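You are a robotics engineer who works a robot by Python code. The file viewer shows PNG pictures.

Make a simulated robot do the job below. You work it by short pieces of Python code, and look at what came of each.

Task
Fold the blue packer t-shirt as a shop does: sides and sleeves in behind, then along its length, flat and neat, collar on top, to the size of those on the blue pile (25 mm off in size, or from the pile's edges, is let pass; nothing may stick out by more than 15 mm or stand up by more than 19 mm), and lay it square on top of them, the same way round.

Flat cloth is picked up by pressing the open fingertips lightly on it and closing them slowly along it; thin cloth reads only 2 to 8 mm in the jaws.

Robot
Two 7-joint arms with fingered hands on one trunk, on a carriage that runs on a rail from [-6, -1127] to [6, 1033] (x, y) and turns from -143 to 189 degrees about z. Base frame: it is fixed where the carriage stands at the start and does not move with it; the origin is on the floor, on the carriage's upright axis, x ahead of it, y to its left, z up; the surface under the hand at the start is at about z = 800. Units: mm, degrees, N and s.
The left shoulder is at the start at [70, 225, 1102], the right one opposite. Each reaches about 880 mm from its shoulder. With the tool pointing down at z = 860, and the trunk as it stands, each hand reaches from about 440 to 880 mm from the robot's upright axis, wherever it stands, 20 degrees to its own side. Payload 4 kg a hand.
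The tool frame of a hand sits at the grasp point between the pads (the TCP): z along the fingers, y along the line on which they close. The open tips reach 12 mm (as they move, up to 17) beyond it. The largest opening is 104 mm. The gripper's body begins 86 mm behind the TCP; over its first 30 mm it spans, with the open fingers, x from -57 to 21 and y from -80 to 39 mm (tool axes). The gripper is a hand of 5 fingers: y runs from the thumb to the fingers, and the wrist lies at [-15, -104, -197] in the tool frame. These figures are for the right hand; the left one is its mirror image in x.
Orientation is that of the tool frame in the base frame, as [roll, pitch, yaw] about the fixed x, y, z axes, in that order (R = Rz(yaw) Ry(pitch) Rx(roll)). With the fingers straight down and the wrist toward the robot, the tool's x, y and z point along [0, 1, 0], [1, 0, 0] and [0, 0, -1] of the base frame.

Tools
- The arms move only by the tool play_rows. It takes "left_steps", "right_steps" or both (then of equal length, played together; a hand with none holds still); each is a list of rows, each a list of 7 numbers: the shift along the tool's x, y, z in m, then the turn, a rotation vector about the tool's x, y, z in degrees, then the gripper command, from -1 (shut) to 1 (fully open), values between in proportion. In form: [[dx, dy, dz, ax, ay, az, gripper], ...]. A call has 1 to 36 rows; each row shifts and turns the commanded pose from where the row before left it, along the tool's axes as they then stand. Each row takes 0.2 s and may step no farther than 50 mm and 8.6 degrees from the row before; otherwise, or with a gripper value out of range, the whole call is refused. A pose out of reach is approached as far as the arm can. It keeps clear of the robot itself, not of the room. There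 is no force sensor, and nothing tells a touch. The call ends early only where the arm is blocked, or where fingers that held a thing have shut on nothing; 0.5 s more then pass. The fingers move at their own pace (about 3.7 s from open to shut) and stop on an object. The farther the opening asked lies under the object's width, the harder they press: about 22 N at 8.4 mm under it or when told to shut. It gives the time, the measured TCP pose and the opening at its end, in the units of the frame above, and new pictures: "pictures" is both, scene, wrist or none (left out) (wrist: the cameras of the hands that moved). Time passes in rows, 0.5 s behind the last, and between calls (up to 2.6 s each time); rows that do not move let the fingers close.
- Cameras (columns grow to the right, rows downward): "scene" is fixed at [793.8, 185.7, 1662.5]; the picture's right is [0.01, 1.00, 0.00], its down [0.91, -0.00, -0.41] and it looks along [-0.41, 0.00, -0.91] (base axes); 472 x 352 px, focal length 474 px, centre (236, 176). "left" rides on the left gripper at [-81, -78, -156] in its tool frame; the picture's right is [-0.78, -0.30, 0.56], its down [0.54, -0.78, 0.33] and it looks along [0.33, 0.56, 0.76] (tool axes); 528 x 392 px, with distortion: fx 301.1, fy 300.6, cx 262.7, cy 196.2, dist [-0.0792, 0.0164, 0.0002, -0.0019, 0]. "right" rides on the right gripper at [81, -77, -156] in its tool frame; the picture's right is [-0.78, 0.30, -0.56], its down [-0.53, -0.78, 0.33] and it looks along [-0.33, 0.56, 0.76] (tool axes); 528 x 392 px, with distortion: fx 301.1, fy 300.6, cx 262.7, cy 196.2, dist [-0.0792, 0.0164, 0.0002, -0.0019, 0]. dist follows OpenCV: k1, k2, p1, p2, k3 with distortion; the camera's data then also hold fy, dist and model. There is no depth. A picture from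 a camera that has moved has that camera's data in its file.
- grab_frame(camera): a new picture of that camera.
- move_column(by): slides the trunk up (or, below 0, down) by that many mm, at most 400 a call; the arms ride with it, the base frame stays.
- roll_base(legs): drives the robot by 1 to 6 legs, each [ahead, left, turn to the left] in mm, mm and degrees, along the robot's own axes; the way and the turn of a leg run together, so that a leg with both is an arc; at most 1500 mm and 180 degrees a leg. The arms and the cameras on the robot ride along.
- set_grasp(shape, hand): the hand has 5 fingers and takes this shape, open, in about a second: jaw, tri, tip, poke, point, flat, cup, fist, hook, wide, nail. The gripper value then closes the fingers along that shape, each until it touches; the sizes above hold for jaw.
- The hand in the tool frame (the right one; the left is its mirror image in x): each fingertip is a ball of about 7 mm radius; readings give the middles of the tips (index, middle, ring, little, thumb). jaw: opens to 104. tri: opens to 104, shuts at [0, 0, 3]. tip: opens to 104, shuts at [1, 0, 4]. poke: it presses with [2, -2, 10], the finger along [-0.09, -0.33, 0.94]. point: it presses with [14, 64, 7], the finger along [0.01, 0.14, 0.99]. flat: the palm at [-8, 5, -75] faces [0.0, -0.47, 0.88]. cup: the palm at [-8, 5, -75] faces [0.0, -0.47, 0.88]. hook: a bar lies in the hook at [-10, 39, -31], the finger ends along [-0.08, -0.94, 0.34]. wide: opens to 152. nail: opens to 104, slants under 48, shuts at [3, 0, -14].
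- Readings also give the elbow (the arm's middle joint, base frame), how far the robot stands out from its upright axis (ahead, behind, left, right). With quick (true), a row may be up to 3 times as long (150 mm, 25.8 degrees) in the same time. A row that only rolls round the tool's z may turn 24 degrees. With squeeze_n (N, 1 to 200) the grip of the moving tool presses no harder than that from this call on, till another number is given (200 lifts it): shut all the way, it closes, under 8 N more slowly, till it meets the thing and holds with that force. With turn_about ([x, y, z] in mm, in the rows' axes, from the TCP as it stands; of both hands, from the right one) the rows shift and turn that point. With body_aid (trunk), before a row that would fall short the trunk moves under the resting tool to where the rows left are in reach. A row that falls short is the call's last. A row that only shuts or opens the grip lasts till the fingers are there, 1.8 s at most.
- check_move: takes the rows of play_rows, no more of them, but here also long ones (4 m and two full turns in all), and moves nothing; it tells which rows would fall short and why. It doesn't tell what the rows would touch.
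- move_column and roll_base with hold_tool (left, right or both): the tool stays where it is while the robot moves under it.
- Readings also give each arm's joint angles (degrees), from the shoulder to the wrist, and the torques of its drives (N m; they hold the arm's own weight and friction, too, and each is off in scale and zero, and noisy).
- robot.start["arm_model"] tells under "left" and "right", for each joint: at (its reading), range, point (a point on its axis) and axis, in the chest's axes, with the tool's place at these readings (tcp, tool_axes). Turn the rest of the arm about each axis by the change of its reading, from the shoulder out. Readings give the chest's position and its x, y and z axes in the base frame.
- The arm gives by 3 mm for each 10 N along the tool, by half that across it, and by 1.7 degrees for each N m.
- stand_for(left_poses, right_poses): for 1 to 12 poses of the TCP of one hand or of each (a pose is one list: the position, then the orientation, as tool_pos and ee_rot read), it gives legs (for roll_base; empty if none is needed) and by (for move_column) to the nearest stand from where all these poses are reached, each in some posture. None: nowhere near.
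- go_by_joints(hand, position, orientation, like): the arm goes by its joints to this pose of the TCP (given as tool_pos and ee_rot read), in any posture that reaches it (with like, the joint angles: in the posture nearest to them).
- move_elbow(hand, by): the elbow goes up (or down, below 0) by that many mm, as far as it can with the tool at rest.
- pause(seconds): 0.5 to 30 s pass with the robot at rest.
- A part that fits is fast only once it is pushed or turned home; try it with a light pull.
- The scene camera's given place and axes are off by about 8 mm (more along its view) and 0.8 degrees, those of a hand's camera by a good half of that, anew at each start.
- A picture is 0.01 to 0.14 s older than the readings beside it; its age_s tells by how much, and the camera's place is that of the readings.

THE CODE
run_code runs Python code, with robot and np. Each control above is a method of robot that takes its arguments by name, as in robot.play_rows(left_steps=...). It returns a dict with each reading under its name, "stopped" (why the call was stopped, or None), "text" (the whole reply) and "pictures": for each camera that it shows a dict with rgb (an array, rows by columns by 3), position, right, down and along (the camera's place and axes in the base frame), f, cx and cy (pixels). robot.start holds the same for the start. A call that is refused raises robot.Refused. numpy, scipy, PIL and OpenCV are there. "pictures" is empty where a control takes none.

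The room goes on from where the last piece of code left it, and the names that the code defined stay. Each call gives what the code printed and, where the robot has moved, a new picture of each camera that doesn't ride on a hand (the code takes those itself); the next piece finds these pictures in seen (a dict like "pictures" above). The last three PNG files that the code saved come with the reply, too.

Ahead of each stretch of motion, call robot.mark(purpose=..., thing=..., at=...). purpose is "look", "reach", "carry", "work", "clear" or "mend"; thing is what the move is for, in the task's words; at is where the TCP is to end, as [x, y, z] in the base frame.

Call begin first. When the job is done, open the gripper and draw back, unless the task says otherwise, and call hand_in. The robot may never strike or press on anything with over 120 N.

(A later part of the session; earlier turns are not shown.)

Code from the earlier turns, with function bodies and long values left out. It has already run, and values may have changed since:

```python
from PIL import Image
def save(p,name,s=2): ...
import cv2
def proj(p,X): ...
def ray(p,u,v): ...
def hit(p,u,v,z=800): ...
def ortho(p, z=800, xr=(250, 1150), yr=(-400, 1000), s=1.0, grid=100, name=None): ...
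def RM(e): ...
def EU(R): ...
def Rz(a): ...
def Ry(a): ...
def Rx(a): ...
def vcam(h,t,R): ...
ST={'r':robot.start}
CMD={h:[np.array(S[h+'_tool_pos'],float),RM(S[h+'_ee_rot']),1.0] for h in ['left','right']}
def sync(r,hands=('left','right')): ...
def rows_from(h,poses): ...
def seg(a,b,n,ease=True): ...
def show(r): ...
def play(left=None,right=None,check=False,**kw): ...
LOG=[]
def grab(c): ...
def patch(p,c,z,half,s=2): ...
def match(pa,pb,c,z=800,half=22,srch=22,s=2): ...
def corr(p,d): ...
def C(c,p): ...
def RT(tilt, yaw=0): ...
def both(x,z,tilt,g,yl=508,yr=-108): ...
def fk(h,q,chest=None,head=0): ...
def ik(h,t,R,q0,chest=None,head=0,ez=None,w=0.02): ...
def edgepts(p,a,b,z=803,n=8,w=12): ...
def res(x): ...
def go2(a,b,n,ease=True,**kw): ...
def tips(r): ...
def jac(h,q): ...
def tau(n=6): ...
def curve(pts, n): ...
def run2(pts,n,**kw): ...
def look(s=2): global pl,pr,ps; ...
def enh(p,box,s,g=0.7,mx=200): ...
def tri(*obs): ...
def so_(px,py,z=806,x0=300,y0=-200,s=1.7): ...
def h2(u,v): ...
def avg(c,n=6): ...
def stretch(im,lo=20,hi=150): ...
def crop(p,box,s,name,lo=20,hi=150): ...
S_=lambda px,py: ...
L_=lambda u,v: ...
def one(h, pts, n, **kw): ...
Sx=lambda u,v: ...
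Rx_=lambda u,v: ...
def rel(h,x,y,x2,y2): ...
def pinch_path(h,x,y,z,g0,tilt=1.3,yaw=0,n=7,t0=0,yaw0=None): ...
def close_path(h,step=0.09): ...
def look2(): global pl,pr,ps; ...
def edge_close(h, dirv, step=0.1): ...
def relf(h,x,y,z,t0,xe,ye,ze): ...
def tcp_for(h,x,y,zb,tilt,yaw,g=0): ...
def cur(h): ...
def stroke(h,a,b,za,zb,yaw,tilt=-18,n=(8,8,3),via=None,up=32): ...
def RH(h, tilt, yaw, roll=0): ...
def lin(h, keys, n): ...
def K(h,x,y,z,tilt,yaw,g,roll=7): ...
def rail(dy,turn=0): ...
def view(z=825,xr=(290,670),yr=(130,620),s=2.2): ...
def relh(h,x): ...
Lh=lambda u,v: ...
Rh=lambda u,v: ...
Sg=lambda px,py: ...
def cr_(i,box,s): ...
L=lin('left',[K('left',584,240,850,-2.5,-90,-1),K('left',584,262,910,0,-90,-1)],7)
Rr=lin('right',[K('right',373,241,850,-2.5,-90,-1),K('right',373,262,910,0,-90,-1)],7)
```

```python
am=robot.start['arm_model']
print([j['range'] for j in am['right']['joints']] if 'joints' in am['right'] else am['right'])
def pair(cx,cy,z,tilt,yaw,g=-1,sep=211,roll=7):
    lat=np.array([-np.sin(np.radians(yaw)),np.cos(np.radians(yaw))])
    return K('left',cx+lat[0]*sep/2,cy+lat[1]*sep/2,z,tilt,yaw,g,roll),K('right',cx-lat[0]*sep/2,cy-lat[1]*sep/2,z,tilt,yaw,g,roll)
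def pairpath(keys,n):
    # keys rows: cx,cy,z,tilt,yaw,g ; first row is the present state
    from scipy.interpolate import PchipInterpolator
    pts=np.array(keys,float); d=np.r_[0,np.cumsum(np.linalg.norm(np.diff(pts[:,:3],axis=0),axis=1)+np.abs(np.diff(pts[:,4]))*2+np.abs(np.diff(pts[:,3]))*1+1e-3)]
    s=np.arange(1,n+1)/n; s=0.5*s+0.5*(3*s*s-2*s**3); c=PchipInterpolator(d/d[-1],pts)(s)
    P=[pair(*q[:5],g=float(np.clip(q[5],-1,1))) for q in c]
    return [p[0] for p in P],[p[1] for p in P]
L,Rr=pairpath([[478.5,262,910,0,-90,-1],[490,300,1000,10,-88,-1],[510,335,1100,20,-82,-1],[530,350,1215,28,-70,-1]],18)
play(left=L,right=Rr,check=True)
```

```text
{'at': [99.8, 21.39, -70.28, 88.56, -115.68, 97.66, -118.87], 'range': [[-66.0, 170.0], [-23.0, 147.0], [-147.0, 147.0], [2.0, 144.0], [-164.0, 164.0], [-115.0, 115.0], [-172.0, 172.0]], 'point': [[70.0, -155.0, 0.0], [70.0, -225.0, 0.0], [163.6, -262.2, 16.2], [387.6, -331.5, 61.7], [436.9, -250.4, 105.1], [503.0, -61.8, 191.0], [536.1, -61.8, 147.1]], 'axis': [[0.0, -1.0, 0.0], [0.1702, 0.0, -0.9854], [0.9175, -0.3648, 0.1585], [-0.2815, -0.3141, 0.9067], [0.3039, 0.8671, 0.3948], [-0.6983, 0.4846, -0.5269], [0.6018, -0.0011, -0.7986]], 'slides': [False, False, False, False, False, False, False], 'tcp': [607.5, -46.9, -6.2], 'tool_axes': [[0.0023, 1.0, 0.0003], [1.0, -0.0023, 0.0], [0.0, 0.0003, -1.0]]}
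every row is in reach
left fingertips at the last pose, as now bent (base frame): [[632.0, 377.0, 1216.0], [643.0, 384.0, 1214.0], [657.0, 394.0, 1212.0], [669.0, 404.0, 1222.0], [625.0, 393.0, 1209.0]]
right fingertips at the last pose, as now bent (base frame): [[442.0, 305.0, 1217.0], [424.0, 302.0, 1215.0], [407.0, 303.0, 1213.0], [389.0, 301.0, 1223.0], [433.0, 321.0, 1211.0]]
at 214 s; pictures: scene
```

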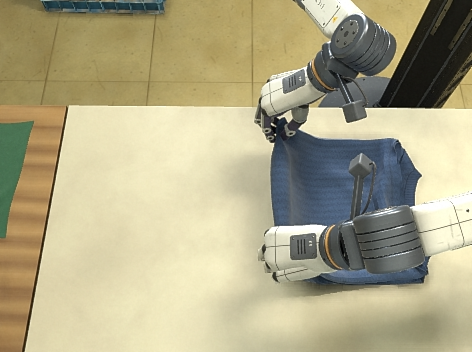

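```python
L,Rr=pairpath([[478.5,262,910,0,-90,-1],[478,278,1000,9,-88,-1],[476,284,1100,18,-80,-1],[470,280,1215,25,-60,-1]],18)
play(left=L,right=Rr,check=True)
r0=ST['r']
print([k for k in r0.keys()])
q={h:np.array(r0[[k for k in r0 if h in k and 'joint' in k and 'torq' not in k][0]],float) for h in ('left','right')}
for i in range(0,18,2):
    out=[]
    for h,P_ in (('left',L),('right',Rr)):
        qq,e,el,m=ik(h,P_[i+1][0],P_[i+1][1],q[h],head=-50.8); q[h]=qq; out.append((np.round(qq).astype(int).tolist(),round(e,1),round(m)))
    print(i,out)
qq0=dict(q)
for cz in (1200,1240,1280,1320):
    q=dict(qq0); print('chest',cz)
    for (x,z,t) in [(640,1215,25),(800,1190,20),(780,1150,20),(700,1090,25),(620,1020,35),(540,950,45),(465,885,45),(465,885,55),(420,900,55)]:
        a,b=pair(x,847+(x-605)*0.047,z,t,2.7); out=[]
        for h,p_ in (('left',a),('right',b)):
            qq,e,el,m=ik(h,p_[0],p_[1],q[h],chest=[3,840,cz],head=0); q[h]=qq; out.append((np.round(qq).astype(int).tolist(),round(e,1),round(m),np.round(el).astype(int).tolist()))
        print((x,z,t),out)
```

```text
every row is in reach
left fingertips at the last pose, as now bent (base frame): [[566.0, 324.0, 1215.0], [576.0, 333.0, 1214.0], [587.0, 344.0, 1212.0], [598.0, 357.0, 1222.0], [557.0, 339.0, 1210.0]]
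right fingertips at the last pose, as now bent (base frame): [[392.0, 220.0, 1217.0], [375.0, 214.0, 1214.0], [357.0, 212.0, 1213.0], [341.0, 206.0, 1223.0], [379.0, 235.0, 1211.0]]
['stopped', 'text', 'time_s', 'left_tool_pos', 'left_ee_rot', 'left_gripper_width', 'left_shape', 'left_fingertips', 'left_joint angles', 'left_joint torques', 'left_elbow', 'right_tool_pos', 'right_ee_rot', 'right_gripper_width', 'right_shape', 'right_fingertips', 'right_joint angles', 'right_joint torques', 'right_elbow', "left joints allow a turn about the tool's z of", "right joints allow a turn about the tool's z of", 'trunk travel left (down, up)', 'robot x, y, heading', 'stands out', 'chest position', 'chest axes', 'pictures']
0 [([59, 38, -55, 72, 79, -58, -15], np.float64(0.0), 57), ([44, -2, -58, 93, -5, -115, 91], np.float64(0.0), 0)]
2 [([59, 42, -54, 78, 80, -57, -12], np.float64(0.0), 58), ([34, -13, -45, 95, -30, -114, 71], np.float64(0.0), 1)]
4 [([60, 46, -53, 84, 80, -56, -7], np.float64(0.0), 59), ([34, -17, -43, 98, -38, -115, 64], np.float64(0.0), 0)]
6 [([62, 50, -52, 91, 79, -54, 0], np.float64(0.0), 53), ([36, -19, -42, 100, -42, -115, 57], np.float64(0.0), 0)]
8 [([65, 54, -53, 97, 75, -52, 11], np.float64(0.0), 47), ([39, -20, -41, 103, -43, -115, 50], np.float64(0.0), 0)]
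10 [([70, 58, -56, 103, 70, -52, 22], np.float64(0.0), 41), ([44, -19, -40, 105, -39, -115, 45], np.float64(0.0), 0)]
12 [([75, 60, -59, 108, 64, -54, 35], np.float64(0.0), 36), ([49, -16, -39, 107, -32, -115, 42], np.float64(0.0), 0)]
14 [([81, 61, -62, 112, 59, -58, 45], np.float64(0.0), 32), ([55, -12, -38, 109, -21, -115, 43], np.float64(0.0), 0)]
16 [([87, 61, -66, 115, 56, -62, 53], np.float64(0.0), 29), ([64, -2, -43, 109, -4, -115, 52], np.float64(0.0), 0)]
chest 1200
(640, 1215, 25) [([104, 39, -82, 108, 48, -79, 77], np.float64(0.0), 36, [339, 1266, 1270]), ([68, 17, -31, 106, 22, -98, 40], np.float64(0.0), 17, [384, 528, 1092])]
(800, 1190, 20) [([95, 23, -73, 65, 49, -65, 52], np.float64(0.0), 46, [392, 1178, 1234]), ([86, 14, -51, 60, 37, -69, 37], np.float64(0.0), 37, [407, 550, 1186])]
(780, 1150, 20) [([90, 26, -73, 75, 44, -66, 57], np.float64(0.0), 49, [386, 1199, 1207]), ([85, 21, -64, 70, 42, -65, 47], np.float64(0.0), 44, [397, 510, 1183])]
(700, 1090, 25) [([81, 36, -74, 101, 29, -72, 73], np.float64(0.0), 43, [356, 1250, 1159]), ([79, 34, -71, 98, 30, -67, 67], np.float64(0.0), 46, [362, 442, 1149])]
(620, 1020, 35) [([56, 39, -66, 120, -1, -79, 79], np.float64(0.0), 24, [306, 1265, 1053]), ([56, 39, -65, 118, 2, -72, 76], np.float64(0.0), 26, [307, 417, 1051])]
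(540, 950, 45) [([28, 38, -63, 128, -35, -77, 82], np.float64(0.0), 16, [214, 1259, 959]), ([31, 40, -64, 127, -32, -70, 83], np.float64(0.0), 17, [219, 409, 971])]
(465, 885, 45) [([8, 37, -61, 128, -55, -72, 86], np.float64(0.0), 16, [123, 1253, 921]), ([11, 41, -62, 128, -51, -66, 88], np.float64(0.0), 16, [133, 407, 937])]
(465, 885, 55) [([0, 33, -57, 123, -73, -66, 93], np.float64(0.0), 21, [86, 1236, 906]), ([3, 37, -57, 123, -70, -60, 96], np.float64(0.0), 21, [97, 425, 918])]
(420, 900, 55) [([-10, 32, -54, 129, -79, -64, 90], np.float64(0.0), 15, [34, 1229, 904]), ([-7, 37, -54, 130, -75, -60, 93], np.float64(0.0), 14, [51, 423, 919])]
chest 1240
(640, 1215, 25) [([101, 40, -84, 111, 43, -78, 81], np.float64(0.0), 33, [340, 1271, 1292]), ([62, 17, -32, 108, 19, -95, 41], np.float64(0.0), 20, [370, 524, 1100])]
(800, 1190, 20) [([91, 24, -73, 68, 45, -63, 54], np.float64(0.0), 47, [392, 1185, 1250]), ([80, 14, -49, 63, 33, -67, 38], np.float64(0.0), 37, [404, 547, 1195])]
(780, 1150, 20) [([85, 27, -71, 76, 39, -65, 58], np.float64(0.0), 50, [384, 1202, 1218]), ([80, 21, -61, 72, 37, -64, 48], np.float64(0.0), 44, [393, 510, 1191])]
(700, 1090, 25) [([72, 35, -70, 101, 23, -71, 72], np.float64(0.0), 43, [350, 1246, 1159]), ([71, 33, -67, 98, 25, -66, 66], np.float64(0.0), 46, [355, 446, 1151])]
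(620, 1020, 35) [([51, 39, -67, 118, -6, -75, 81], np.float64(0.0), 26, [293, 1264, 1072]), ([49, 37, -63, 116, -4, -68, 76], np.float64(0.0), 28, [289, 422, 1061])]
(540, 950, 45) [([25, 38, -65, 123, -41, -73, 87], np.float64(0.0), 21, [199, 1258, 989]), ([25, 39, -63, 122, -38, -65, 87], np.float64(0.0), 22, [199, 415, 994])]
(465, 885, 45) [([6, 36, -63, 122, -59, -69, 92], np.float64(0.0), 22, [114, 1251, 958]), ([6, 39, -60, 122, -57, -61, 93], np.float64(0.0), 22, [113, 417, 966])]
(465, 885, 55) [([0, 32, -59, 116, -77, -65, 101], np.float64(0.0), 28, [84, 1233, 944]), ([-1, 34, -55, 116, -77, -56, 103], np.float64(0.0), 28, [78, 438, 949])]
(420, 900, 55) [([-10, 32, -55, 122, -83, -64, 98], np.float64(0.0), 22, [34, 1229, 944]), ([-9, 35, -53, 123, -81, -57, 100], np.float64(0.0), 21, [40, 431, 955])]
chest 1280
(640, 1215, 25) [([94, 41, -82, 113, 37, -78, 82], np.float64(0.0), 31, [342, 1273, 1300]), ([59, 22, -36, 110, 19, -90, 45], np.float64(0.0), 25, [355, 500, 1127])]
(800, 1190, 20) [([86, 25, -72, 70, 41, -61, 56], np.float64(0.0), 48, [390, 1189, 1264]), ([77, 16, -53, 65, 33, -64, 41], np.float64(0.0), 39, [399, 536, 1219])]
(780, 1150, 20) [([79, 27, -69, 77, 35, -63, 59], np.float64(0.0), 50, [381, 1201, 1228]), ([76, 22, -62, 72, 34, -61, 50], np.float64(0.0), 45, [388, 506, 1211])]
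(700, 1090, 25) [([65, 34, -67, 100, 17, -69, 72], np.float64(0.0), 44, [340, 1242, 1165]), ([64, 32, -65, 97, 19, -64, 66], np.float64(0.0), 47, [346, 451, 1158])]
(620, 1020, 35) [([41, 36, -62, 115, -13, -71, 79], np.float64(0.0), 29, [268, 1252, 1073]), ([44, 37, -63, 113, -10, -64, 78], np.float64(0.0), 31, [275, 426, 1081])]
(540, 950, 45) [([20, 36, -63, 117, -47, -68, 91], np.float64(0.0), 27, [180, 1250, 1015]), ([22, 38, -64, 116, -44, -62, 92], np.float64(0.0), 28, [186, 421, 1024])]
(465, 885, 45) [([4, 34, -62, 115, -64, -66, 98], np.float64(0.0), 29, [101, 1242, 990]), ([3, 36, -58, 115, -63, -57, 98], np.float64(0.0), 29, [98, 429, 996])]
(465, 885, 55) [([-2, 30, -58, 108, -82, -63, 108], np.float64(0.0), 36, [75, 1222, 978]), ([-2, 32, -55, 108, -83, -55, 110], np.float64(0.0), 36, [74, 448, 983])]
(420, 900, 55) [([-10, 30, -55, 115, -88, -63, 105], np.float64(0.0), 29, [31, 1222, 981]), ([-8, 35, -56, 115, -86, -59, 108], np.float64(0.0), 29, [46, 434, 993])]
chest 1320
(640, 1215, 25) [([86, 41, -80, 114, 31, -78, 82], np.float64(0.0), 30, [342, 1273, 1303]), ([52, 22, -36, 111, 16, -87, 45], np.float64(0.0), 28, [336, 500, 1137])]
(800, 1190, 20) [([81, 25, -72, 71, 37, -59, 58], np.float64(0.0), 48, [387, 1190, 1279]), ([74, 17, -55, 66, 31, -60, 43], np.float64(0.0), 40, [393, 532, 1239])]
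(780, 1150, 20) [([73, 26, -67, 77, 30, -61, 59], np.float64(0.0), 49, [375, 1199, 1238]), ([73, 22, -64, 72, 32, -57, 52], np.float64(0.0), 45, [383, 504, 1234])]
(700, 1090, 25) [([59, 33, -65, 98, 12, -66, 72], np.float64(0.0), 46, [329, 1236, 1176]), ([58, 31, -63, 95, 14, -61, 66], np.float64(0.0), 49, [335, 457, 1170])]
(620, 1020, 35) [([36, 35, -61, 111, -19, -66, 81], np.float64(0.0), 33, [251, 1245, 1093]), ([38, 35, -61, 109, -16, -60, 79], np.float64(0.0), 35, [257, 435, 1097])]
(540, 950, 45) [([14, 33, -59, 111, -53, -62, 94], np.float64(0.0), 33, [154, 1235, 1036]), ([18, 36, -62, 110, -51, -58, 96], np.float64(0.0), 34, [171, 431, 1050])]
(465, 885, 45) [([0, 31, -59, 107, -70, -61, 104], np.float64(0.0), 37, [85, 1227, 1020]), ([3, 34, -60, 107, -69, -55, 106], np.float64(0.0), 37, [97, 437, 1030])]
(465, 885, 55) [([-3, 28, -57, 100, -88, -62, 115], np.float64(0.0), 44, [70, 1208, 1011]), ([-1, 31, -58, 100, -88, -57, 118], np.float64(0.0), 44, [81, 456, 1019])]
(420, 900, 55) [([-9, 29, -58, 106, -91, -64, 113], np.float64(0.0), 38, [38, 1217, 1017]), ([-6, 34, -59, 107, -89, -60, 116], np.float64(0.0), 37, [54, 440, 1028])]
at 214 s; pictures: scene
```

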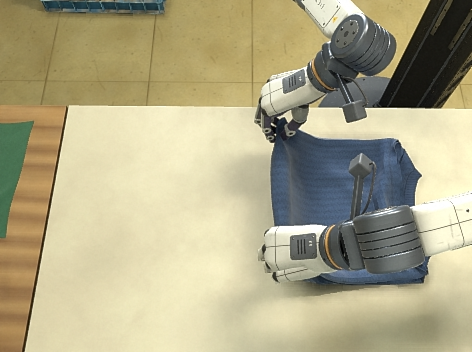

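```python
L,Rr=pairpath([[478.5,262,910,0,-90,-1],[478,276,1000,13,-88,-1],[476,280,1100,23,-80,-1],[470,272,1215,29,-60,-1]],20)
rc=play(left=L,right=Rr,check=True)
if 'every row is in reach' in rc['text']:
    robot.mark(purpose='carry',thing='blue packer t-shirt (folded), to the blue pile',at=[float(v) for v in L[-1][0]])
    r=play(left=L,right=Rr)
    look2()
```

```text
every row is in reach
left fingertips at the last pose, as now bent (base frame): [[566.0, 317.0, 1216.0], [576.0, 325.0, 1214.0], [588.0, 337.0, 1212.0], [598.0, 350.0, 1222.0], [557.0, 331.0, 1209.0]]
right fingertips at the last pose, as now bent (base frame): [[391.0, 212.0, 1218.0], [374.0, 206.0, 1215.0], [357.0, 204.0, 1213.0], [340.0, 199.0, 1223.0], [379.0, 226.0, 1211.0]]
t 219.4 stopped None
left [562.0, 324.9, 1214.9] [150.9, 6.8, 29.8] w 0.0 cmd [ 561.4  324.8 1215. ] q [62.7, 51.4, -36.9, 116.2, 45.6, -71.6, 44.1] tau [13.2, 5.28, 4.93, -0.04, -0.36, 0.92, -0.14] elb [551.0, 760.0, 1152.0]
right [379.2, 220.3, 1215.8] [150.7, -7.1, 30.0] w 2.3 cmd [ 378.6  219.2 1215. ] q [117.6, 16.9, -101.6, 110.3, 47.9, -89.5, 109.8] tau [15.56, 0.71, 6.0, -2.57, -1.25, -0.35, 0.06] elb [-2.0, 191.0, 1389.0]
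base [4.7, 667.1, -50.8] [3.6, 666.5, 1239.3]
at 221 s; pictures: scene, h.png, s.png
```

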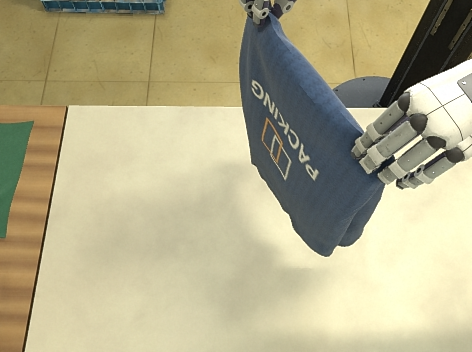

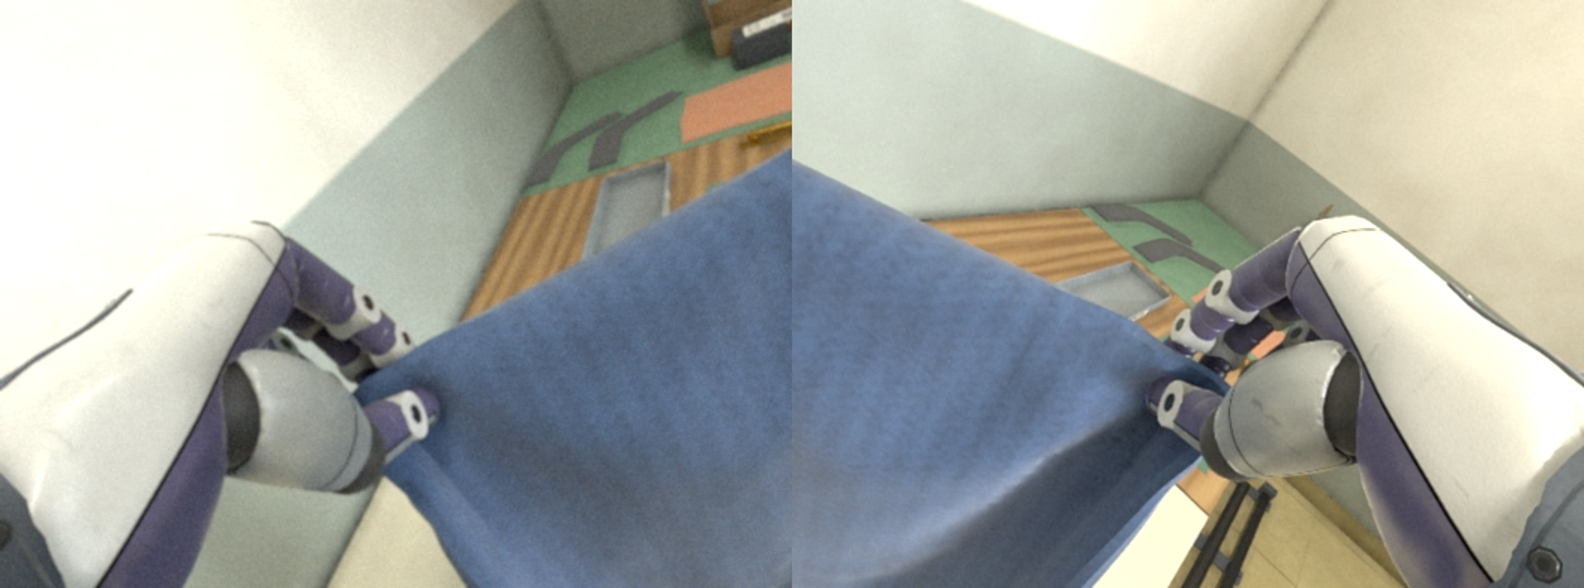

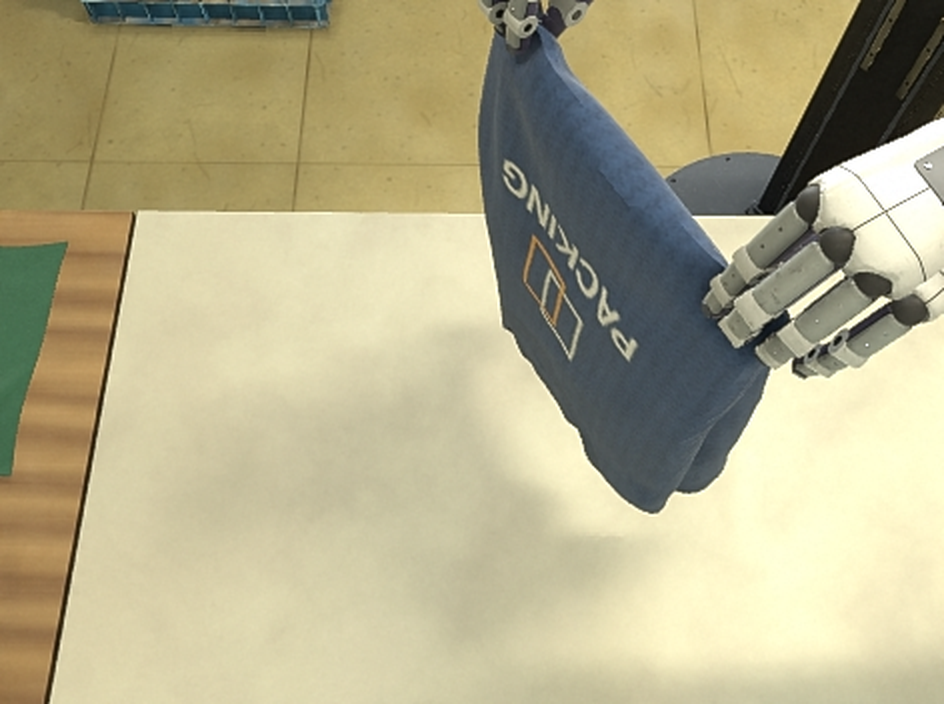

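```python
print(len(LOG))
ims=[]
for i,p in enumerate(LOG):
    try:
        print(i,np.round(p['position']),np.round(p['along'],2),p['rgb'].shape)
    except Exception as e: print(i,type(p),e)
sel=[p for p in LOG if isinstance(p,dict) and p['rgb'].shape[1]==528 and p['along'][1]>0.1]
print(len(sel))
W=np.zeros((392*2,528*3,3),np.uint8)
for k,p in enumerate(sel[:6]): W[(k//3)*392:(k//3+1)*392,(k%3)*528:(k%3+1)*528]=p['rgb']
Image.fromarray(W).save('a.png')
```

```text
be integers or slices, not str
16 <class 'tuple'> tuple indices must be integers or slices, not str
17 <class 'tuple'> tuple indices must be integers or slices, not str
18 <class 'tuple'> tuple indices must be integers or slices, not str
19 <class 'tuple'> tuple indices must be integers or slices, not str
20 <class 'tuple'> tuple indices must be integers or slices, not str
21 <class 'tuple'> tuple indices must be integers or slices, not str
22 <class 'tuple'> tuple indices must be integers or slices, not str
23 <class 'tuple'> tuple indices must be integers or slices, not str
24 <class 'tuple'> tuple indices must be integers or slices, not str
25 <class 'tuple'> tuple indices must be integers or slices, not str
26 <class 'tuple'> tuple indices must be integers or slices, not str
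27 <class 'tuple'> tuple indices must be integers or slices, not str
28 <class 'tuple'> tuple indices must be integers or slices, not str
29 <class 'tuple'> tuple indices must be integers or slices, not str
30 <class 'tuple'> tuple indices must be integers or slices, not str
31 <class 'tuple'> tuple indices must be integers or slices, not str
32 <class 'tuple'> tuple indices must be integers or slices, not str
33 <class 'tuple'> tuple indices must be integers or slices, not str
34 <class 'tuple'> tuple indices must be integers or slices, not str
35 <class 'tuple'> tuple indices must be integers or slices, not str
36 <class 'tuple'> tuple indices must be integers or slices, not str
37 <class 'tuple'> tuple indices must be integers or slices, not str
38 <class 'tuple'> tuple indices must be integers or slices, not str
39 <class 'tuple'> tuple indices must be integers or slices, not str
40 <class 'tuple'> tuple indices must be integers or slices, not str
41 <class 'tuple'> tuple indices must be integers or slices, not str
42 <class 'tuple'> tuple indices must be integers or slices, not str
43 <class 'tuple'> tuple indices must be integers or slices, not str
44 <class 'tuple'> tuple indices must be integers or slices, not str
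45 <class 'tuple'> tuple indices must be integers or slices, not str
46 <class 'tuple'> tuple indices must be integers or slices, not str
47 <class 'tuple'> tuple indices must be integers or slices, not str
48 <class 'tuple'> tuple indices must be integers or slices, not str
49 <class 'tuple'> tuple indices must be integers or slices, not str
50 <class 'tuple'> tuple indices must be integers or slices, not str
51 <class 'tuple'> tuple indices must be integers or slices, not str
52 <class 'tuple'> tuple indices must be integers or slices, not str
53 <class 'tuple'> tuple indices must be integers or slices, not str
54 <class 'tuple'> tuple indices must be integers or slices, not str
55 <class 'tuple'> tuple indices must be integers or slices, not str
56 <class 'tuple'> tuple indices must be integers or slices, not str
57 <class 'tuple'> tuple indices must be integers or slices, not str
58 <class 'tuple'> tuple indices must be integers or slices, not str
59 <class 'tuple'> tuple indices must be integers or slices, not str
60 <class 'tuple'> tuple indices must be integers or slices, not str
61 <class 'tuple'> tuple indices must be integers or slices, not str
62 <class 'tuple'> tuple indices must be integers or slices, not str
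63 <class 'tuple'> tuple indices must be integers or slices, not str
64 <class 'tuple'> tuple indices must be integers or slices, not str
65 <class 'tuple'> tuple indices must be integers or slices, not str
66 <class 'tuple'> tuple indices must be integers or slices, not str
67 <class 'tuple'> tuple indices must be integers or slices, not str
68 <class 'tuple'> tuple indices must be integers or slices, not str
69 <class 'tuple'> tuple indices must be integers or slices, not str
70 <class 'tuple'> tuple indices must be integers or slices, not str
71 <class 'tuple'> tuple indices must be integers or slices, not str
72 <class 'tuple'> tuple indices must be integers or slices, not str
73 <class 'tuple'> tuple indices must be integers or slices, not str
74 <class 'tuple'> tuple indices must be integers or slices, not str
75 <class 'tuple'> tuple indices must be integers or slices, not str
76 <class 'tuple'> tuple indices must be integers or slices, not str
77 <class 'tuple'> tuple indices must be integers or slices, not str
78 <class 'tuple'> tuple indices must be integers or slices, not str
79 <class 'tuple'> tuple indices must be integers or slices, not str
80 <class 'tuple'> tuple indices must be integers or slices, not str
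81 <class 'tuple'> tuple indices must be integers or slices, not str
82 <class 'tuple'> tuple indices must be integers or slices, not str
83 <class 'tuple'> tuple indices must be integers or slices, not str
84 <class 'tuple'> tuple indices must be integers or slices, not str
85 <class 'tuple'> tuple indices must be integers or slices, not str
86 <class 'tuple'> tuple indices must be integers or slices, not str
87 <class 'tuple'> tuple indices must be integers or slices, not str
88 <class 'tuple'> tuple indices must be integers or slices, not str
89 <class 'tuple'> tuple indices must be integers or slices, not str
90 <class 'tuple'> tuple indices must be integers or slices, not str
91 <class 'tuple'> tuple indices must be integers or slices, not str
92 <class 'tuple'> tuple indices must be integers or slices, not str
93 <class 'tuple'> tuple indices must be integers or slices, not str
94 <class 'tuple'> tuple indices must be integers or slices, not str
95 <class 'tuple'> tuple indices must be integers or slices, not str
96 <class 'tuple'> tuple indices must be integers or slices, not str
97 <class 'tuple'> tuple indices must be integers or slices, not str
98 <class 'tuple'> tuple indices must be integers or slices, not str
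99 <class 'tuple'> tuple indices must be integers or slices, not str
100 <class 'tuple'> tuple indices must be integers or slices, not str
101 <class 'tuple'> tuple indices must be integers or slices, not str
102 <class 'tuple'> tuple indices must be integers or slices, not str
103 <class 'tuple'> tuple indices must be integers or slices, not str
104 <class 'tuple'> tuple indices must be integers or slices, not str
105 <class 'tuple'> tuple indices must be integers or slices, not str
106 <class 'tuple'> tuple indices must be integers or slices, not str
107 <class 'tuple'> tuple indices must be integers or slices, not str
108 <class 'tuple'> tuple indices must be integers or slices, not str
109 <class 'tuple'> tuple indices must be integers or slices, not str
110 <class 'tuple'> tuple indices must be integers or slices, not str
111 <class 'tuple'> tuple indices must be integers or slices, not str
112 <class 'tuple'> tuple indices must be integers or slices, not str
113 <class 'tuple'> tuple indices must be integers or slices, not str
114 <class 'tuple'> tuple indices must be integers or slices, not str
115 <class 'tuple'> tuple indices must be integers or slices, not str
116 <class 'tuple'> tuple indices must be integers or slices, not str
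117 <class 'tuple'> tuple indices must be integers or slices, not str
118 <class 'tuple'> tuple indices must be integers or slices, not str
119 <class 'tuple'> tuple indices must be integers or slices, not str
120 <class 'tuple'> tuple indices must be integers or slices, not str
121 <class 'tuple'> tuple indices must be integers or slices, not str
122 <class 'tuple'> tuple indices must be integers or slices, not str
123 <class 'tuple'> tuple indices must be integers or slices, not str
124 <class 'tuple'> tuple indices must be integers or slices, not str
125 <class 'tuple'> tuple indices must be integers or slices, not str
126 <class 'tuple'> tuple indices must be integers or slices, not str
127 <class 'tuple'> tuple indices must be integers or slices, not str
128 <class 'tuple'> tuple indices must be integers or slices, not str
129 <class 'tuple'> tuple indices must be integers or slices, not str
130 <class 'tuple'> tuple indices must be integers or slices, not str
0
at 221 s; pictures: a.png
```

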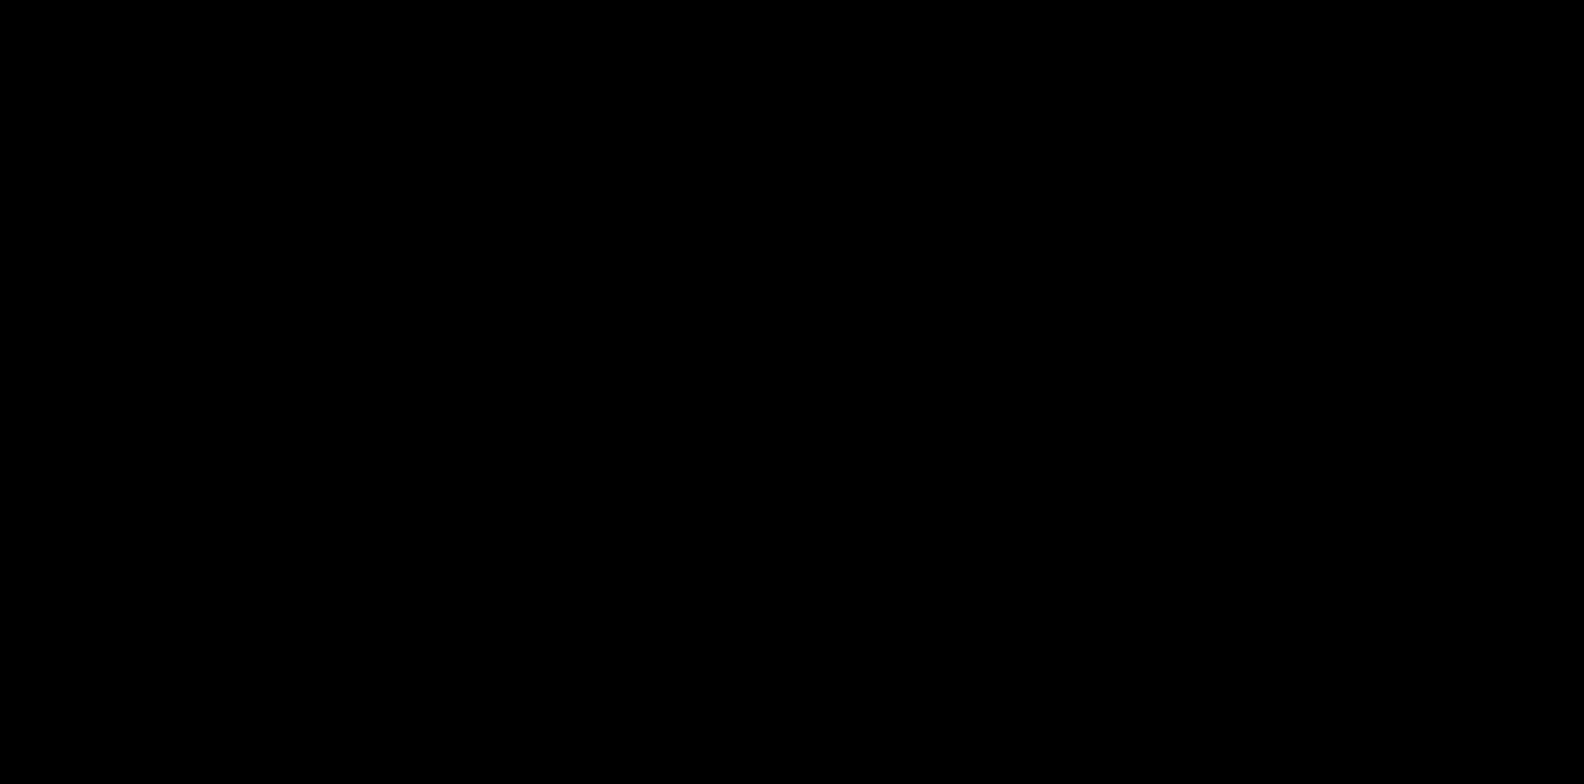

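```python
sel=[(i,e) for i,e in enumerate(LOG) if e[1]['rgb'].shape[1]==528 and e[1]['along'][1]>0.25 and e[1]['position'][1]>350]
for i,e in sel: print(i,e[0],np.round(e[1]['position']),np.round(e[1]['along'],2))
W=np.zeros((392*2,528*3,3),np.uint8)
for k,(i,e) in enumerate(sel[:6]): W[(k//3)*392:(k//3+1)*392,(k%3)*528:(k%3+1)*528]=e[1]['rgb']
Image.fromarray(W).save('a.png')
```

```text
1 left [ 350.  376. 1235.] [ 0.56  0.33 -0.76]
3 left [ 351.  573. 1235.] [ 0.56  0.33 -0.76]
6 left [ 464.  558. 1287.] [ 0.04  0.65 -0.76]
7 left [ 463.  559. 1352.] [ 0.05  0.65 -0.76]
8 left [ 401.  426. 1066.] [ 0.56  0.33 -0.76]
11 left [401. 428. 970.] [ 0.56  0.33 -0.76]
14 left [ 493.  430. 1106.] [ 0.56  0.33 -0.76]
17 left [ 613.  432. 1241.] [ 0.56  0.33 -0.76]
20 left [ 511.  431. 1099.] [ 0.75  0.34 -0.57]
23 left [364. 431. 990.] [ 0.82  0.33 -0.46]
26 left [277. 431. 937.] [ 0.82  0.33 -0.46]
29 left [ 331.  429. 1040.] [ 0.66  0.33 -0.68]
32 left [ 474.  426. 1067.] [ 0.6   0.33 -0.73]
35 left [ 606.  425. 1042.] [ 0.56  0.33 -0.76]
38 left [605. 424. 971.] [ 0.56  0.33 -0.76]
41 left [ 402.  430. 1206.] [ 0.56  0.33 -0.76]
50 left [ 637.  350. 1018.] [ 0.56  0.33 -0.76]
53 left [693. 358. 998.] [ 0.56  0.33 -0.76]
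56 left [608. 372. 969.] [ 0.58  0.33 -0.75]
59 left [ 496.  399. 1211.] [ 0.68  0.33 -0.65]
62 left [ 716.  417. 1414.] [ 0.92  0.33 -0.2 ]
65 left [ 353.  418. 1066.] [ 0.78  0.33 -0.52]
68 left [240. 426. 959.] [ 0.74  0.33 -0.59]
71 left [ 357.  403. 1060.] [ 0.63  0.33 -0.7 ]
at 221 s; pictures: a.png
```

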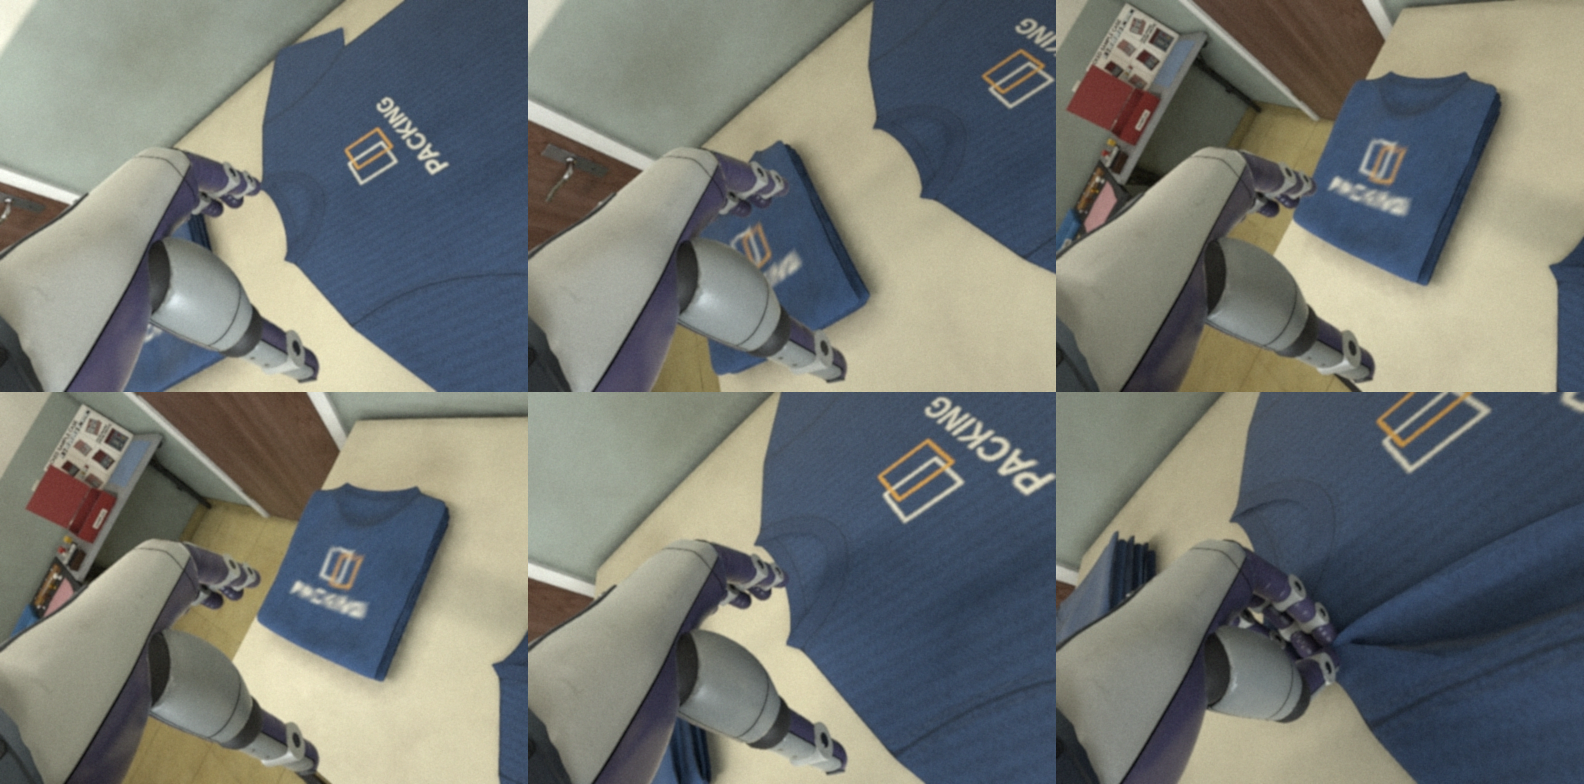

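```python
pa=avg('scene',4); c=C('scene',pa)
cen=np.array([470,272,1215.]); fw=np.array([np.cos(np.radians(-60)),np.sin(np.radians(-60)),0]); lt=np.array([-fw[1],fw[0],0])
def plane_view(c,off,s=2,name='a.png'):
    a=np.arange(-220,220,1/s); z=np.arange(1260,800,-1/s); A,Z=np.meshgrid(a,z)
    X=cen[:2]+A[...,None]*lt[:2]+off*fw[:2]; X=np.dstack([X,Z]); uv=proj(c,X).astype(np.float32)
    im=cv2.remap(c['rgb'],uv[...,0],uv[...,1],cv2.INTER_CUBIC).copy(); ov=im.copy()
    for v in range(-200,201,50): cv2.line(ov,(int((v+220)*s),0),(int((v+220)*s),im.shape[0]),(255,0,0),1); cv2.putText(ov,str(v),(int((v+220)*s)+2,12),0,0.4,(255,255,0),1)
    for v in range(850,1251,50): cv2.line(ov,(0,int((1260-v)*s)),(im.shape[1],int((1260-v)*s)),(255,0,0),1); cv2.putText(ov,str(v),(2,int((1260-v)*s)-2),0,0.4,(255,0,0),1)
    return cv2.addWeighted(ov,0.5,im,0.5,0)
Image.fromarray(np.hstack([plane_view(c,10),plane_view(c,30)])).save('a.png')
Image.fromarray(pa['rgb'][0:280,210:430]).point(lambda v:min(255,int(255*(v/170)**0.8))).resize((880,1120),Image.BICUBIC).save('b.png')
```

```text
at 221 s; pictures: a.png, b.png
```

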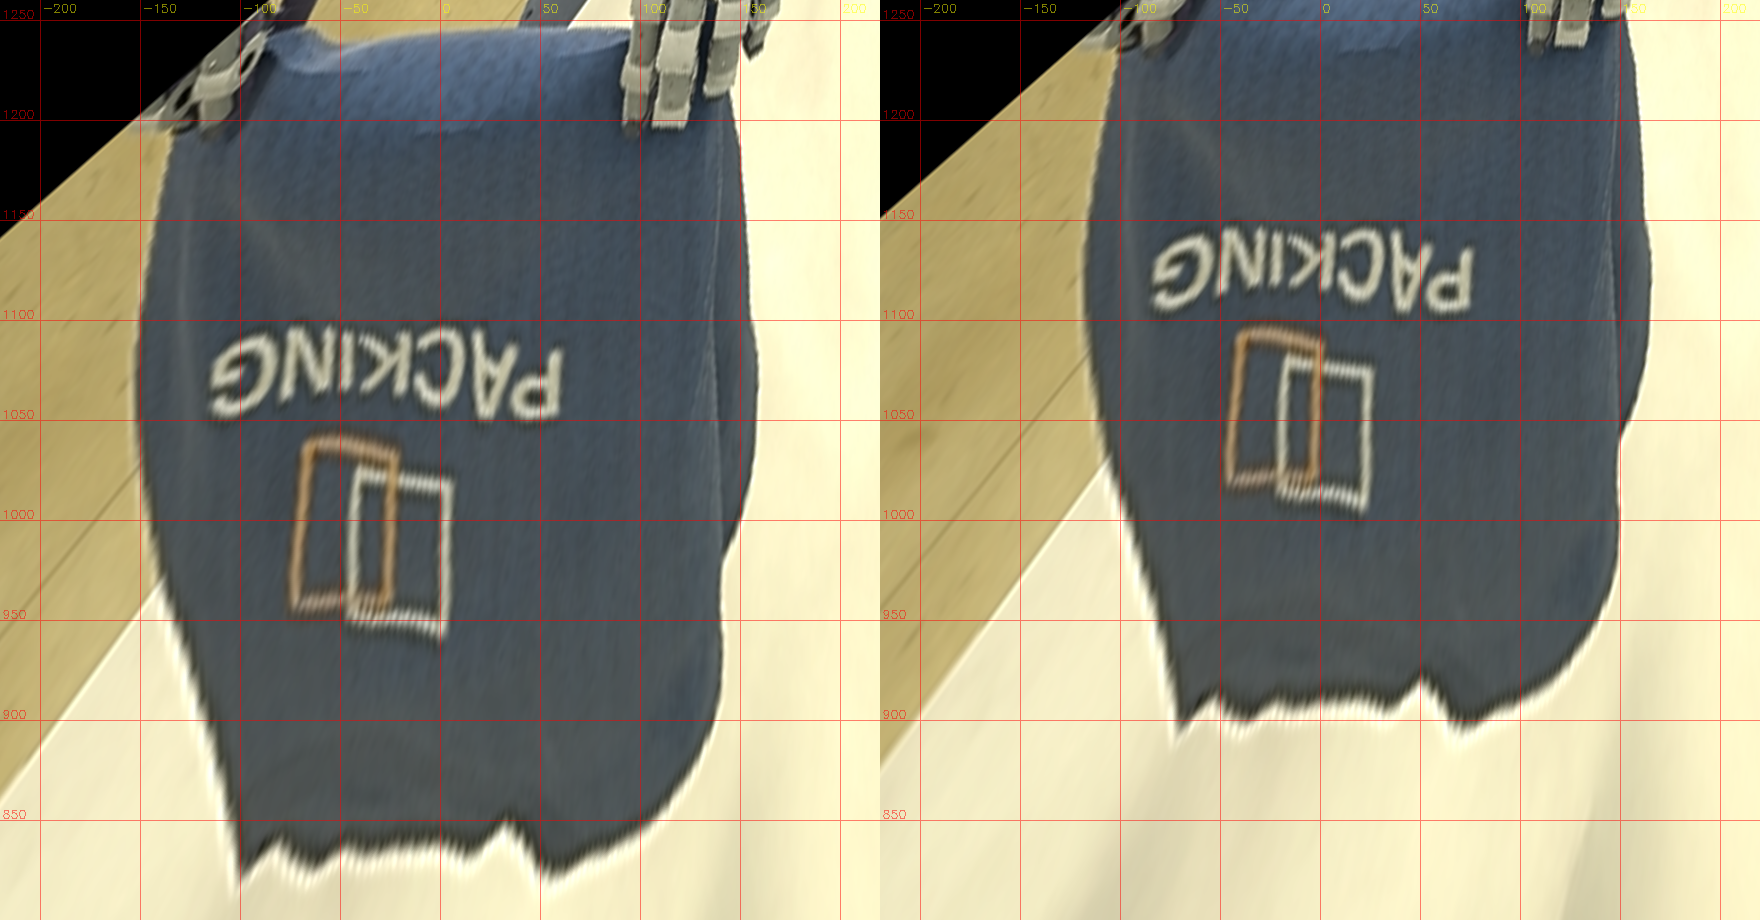

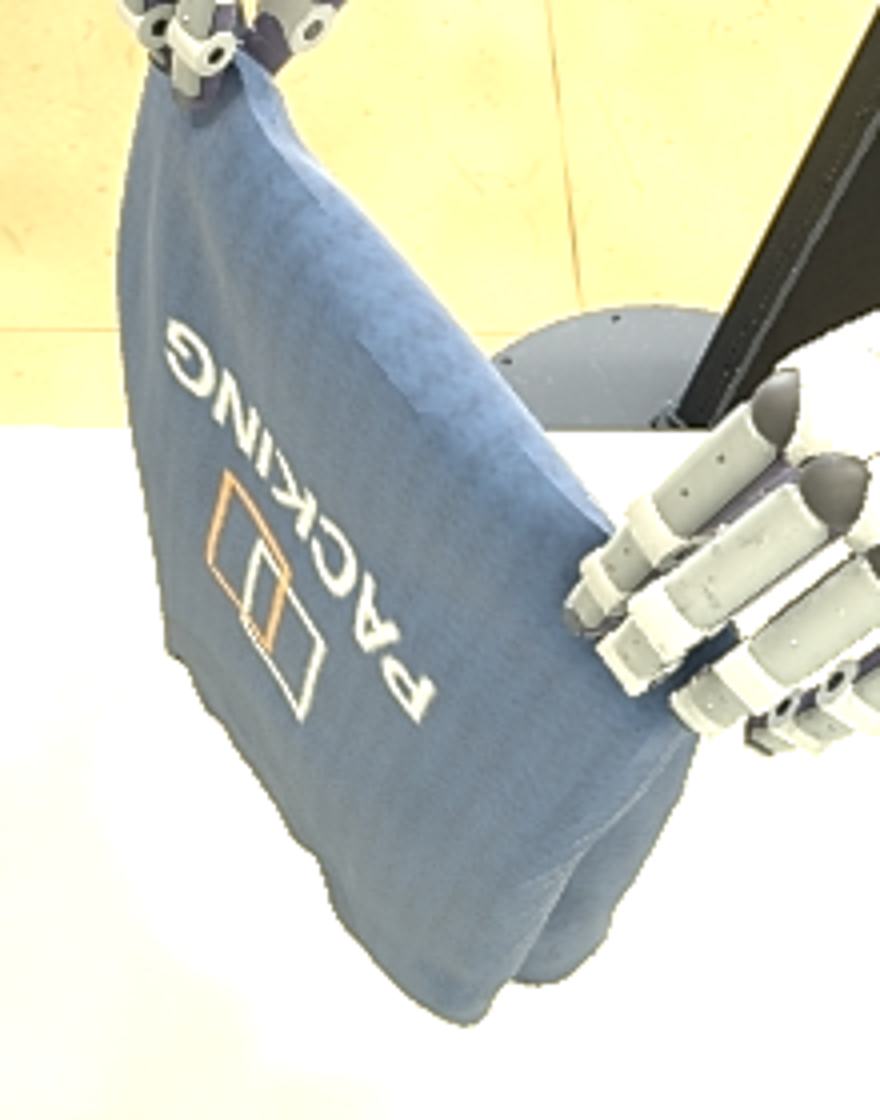

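```python
robot.mark(purpose='carry',thing='blue packer t-shirt (folded), to the blue pile',at=[590,1045,1215])
r=robot.roll_base(legs=[rail(163,50.8)]); sync(r); show(r)
look2()
```

```text
t 223.5 stopped None
left [623.2, 1042.0, 1214.9] [150.9, 7.0, 80.6] w 0.0 cmd [ 623.2 1042.  1214.9] q [62.6, 51.4, -36.9, 116.3, 45.3, -71.8, 44.6] tau [13.3, 5.36, 4.61, 0.09, -0.52, 0.81, -0.09] elb [281.0, 1311.0, 1152.0]
right [588.7, 834.0, 1215.6] [150.7, -7.1, 80.4] w 2.1 cmd [ 588.7  834.  1215.6] q [117.5, 16.8, -101.6, 110.1, 47.8, -89.5, 109.8] tau [15.72, 1.52, 5.74, -1.85, -1.23, -0.21, -0.01] elb [368.0, 523.0, 1389.0]
base [2.1, 831.4, -0.3] [4.6, 828.2, 1239.3]
at 226 s; pictures: scene, h.png, s.png
```

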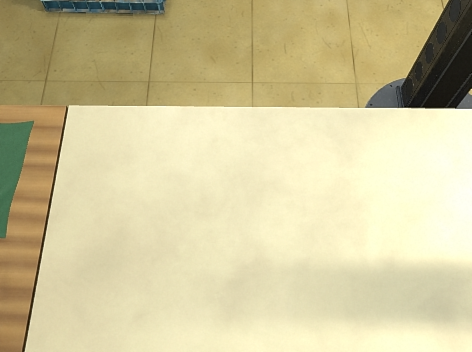

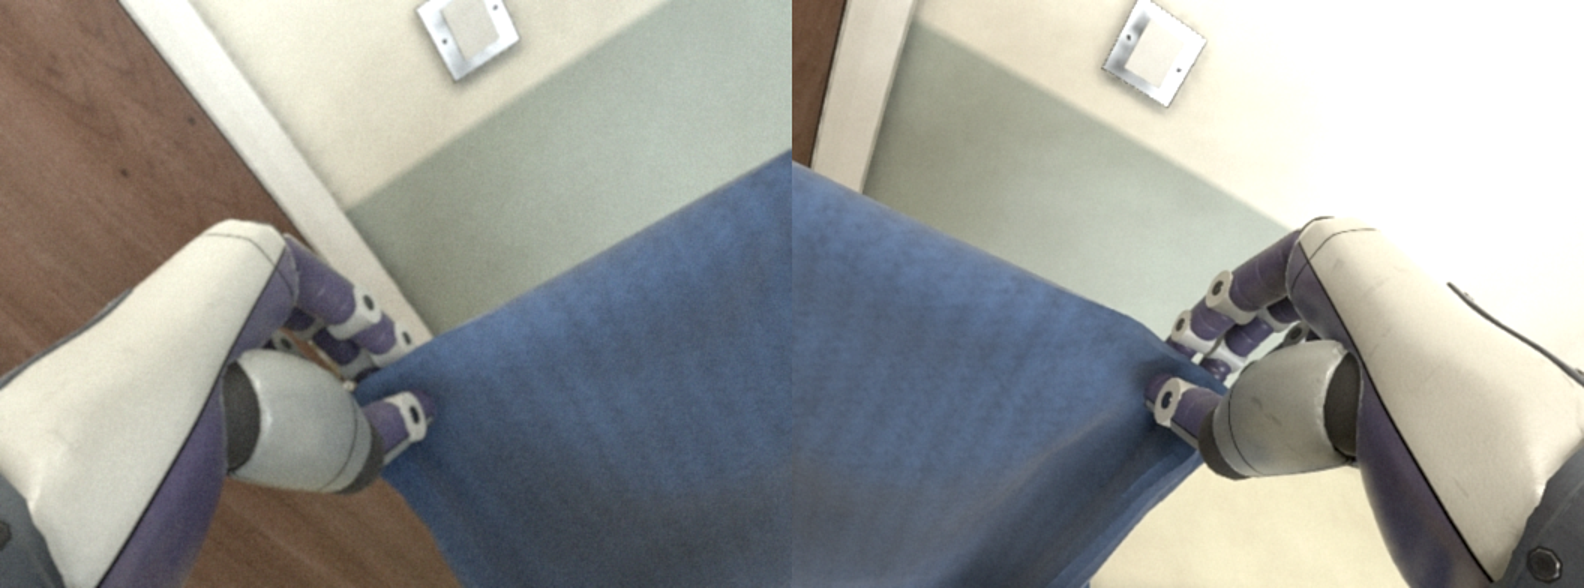

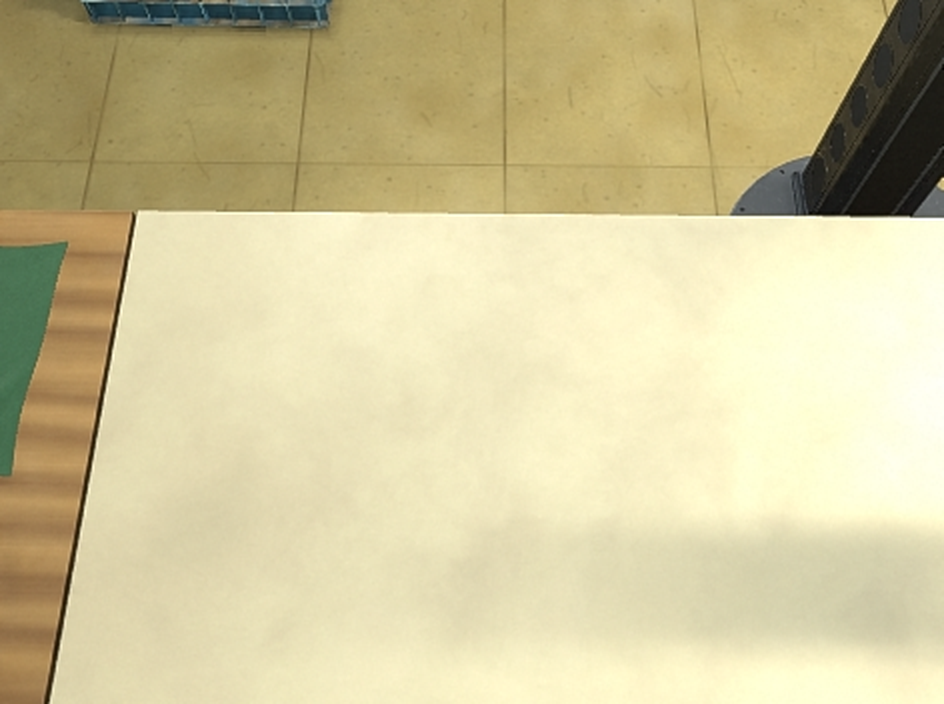

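```python
L,Rr=pairpath([[606,938,1215,29,-9.5,-1],[690,875,1213,16,-2,-1],[765,854.5,1205,3,2.7,-1]],14)
rc=play(left=L,right=Rr,check=True)
if 'every row is in reach' in rc['text']:
    robot.mark(purpose='carry',thing='blue packer t-shirt (folded), onto the blue pile',at=[float(v) for v in L[-1][0]])
    r=play(left=L,right=Rr)
    look2()
```

```text
every row is in reach
left fingertips at the last pose, as now bent (base frame): [[770.0, 954.0, 1201.0], [766.0, 972.0, 1200.0], [761.0, 988.0, 1201.0], [758.0, 1004.0, 1212.0], [752.0, 957.0, 1203.0]]
right fingertips at the last pose, as now bent (base frame): [[781.0, 757.0, 1202.0], [778.0, 739.0, 1201.0], [774.0, 723.0, 1202.0], [775.0, 705.0, 1212.0], [763.0, 756.0, 1204.0]]
t 229.6 stopped None
left [759.4, 961.1, 1204.5] [176.8, 7.0, 92.7] w 0.0 cmd [ 760.   959.9 1205. ] q [85.9, 16.9, -48.3, 60.7, 44.8, -85.5, 35.4] tau [18.97, 1.68, 3.69, 1.75, -0.2, 0.74, -0.12] elb [406.0, 1137.0, 1230.0]
right [770.2, 749.5, 1205.4] [176.7, -7.0, 92.5] w 1.8 cmd [ 770.   749.1 1205. ] q [106.5, 15.1, -94.0, 51.8, 83.5, -63.5, 39.9] tau [21.11, 0.29, 5.41, -0.65, -0.33, 0.85, -0.02] elb [393.0, 533.0, 1333.0]
base [2.1, 831.6, -0.3] [4.5, 829.3, 1239.6]
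at 230 s; pictures: scene, h.png, s.png
```

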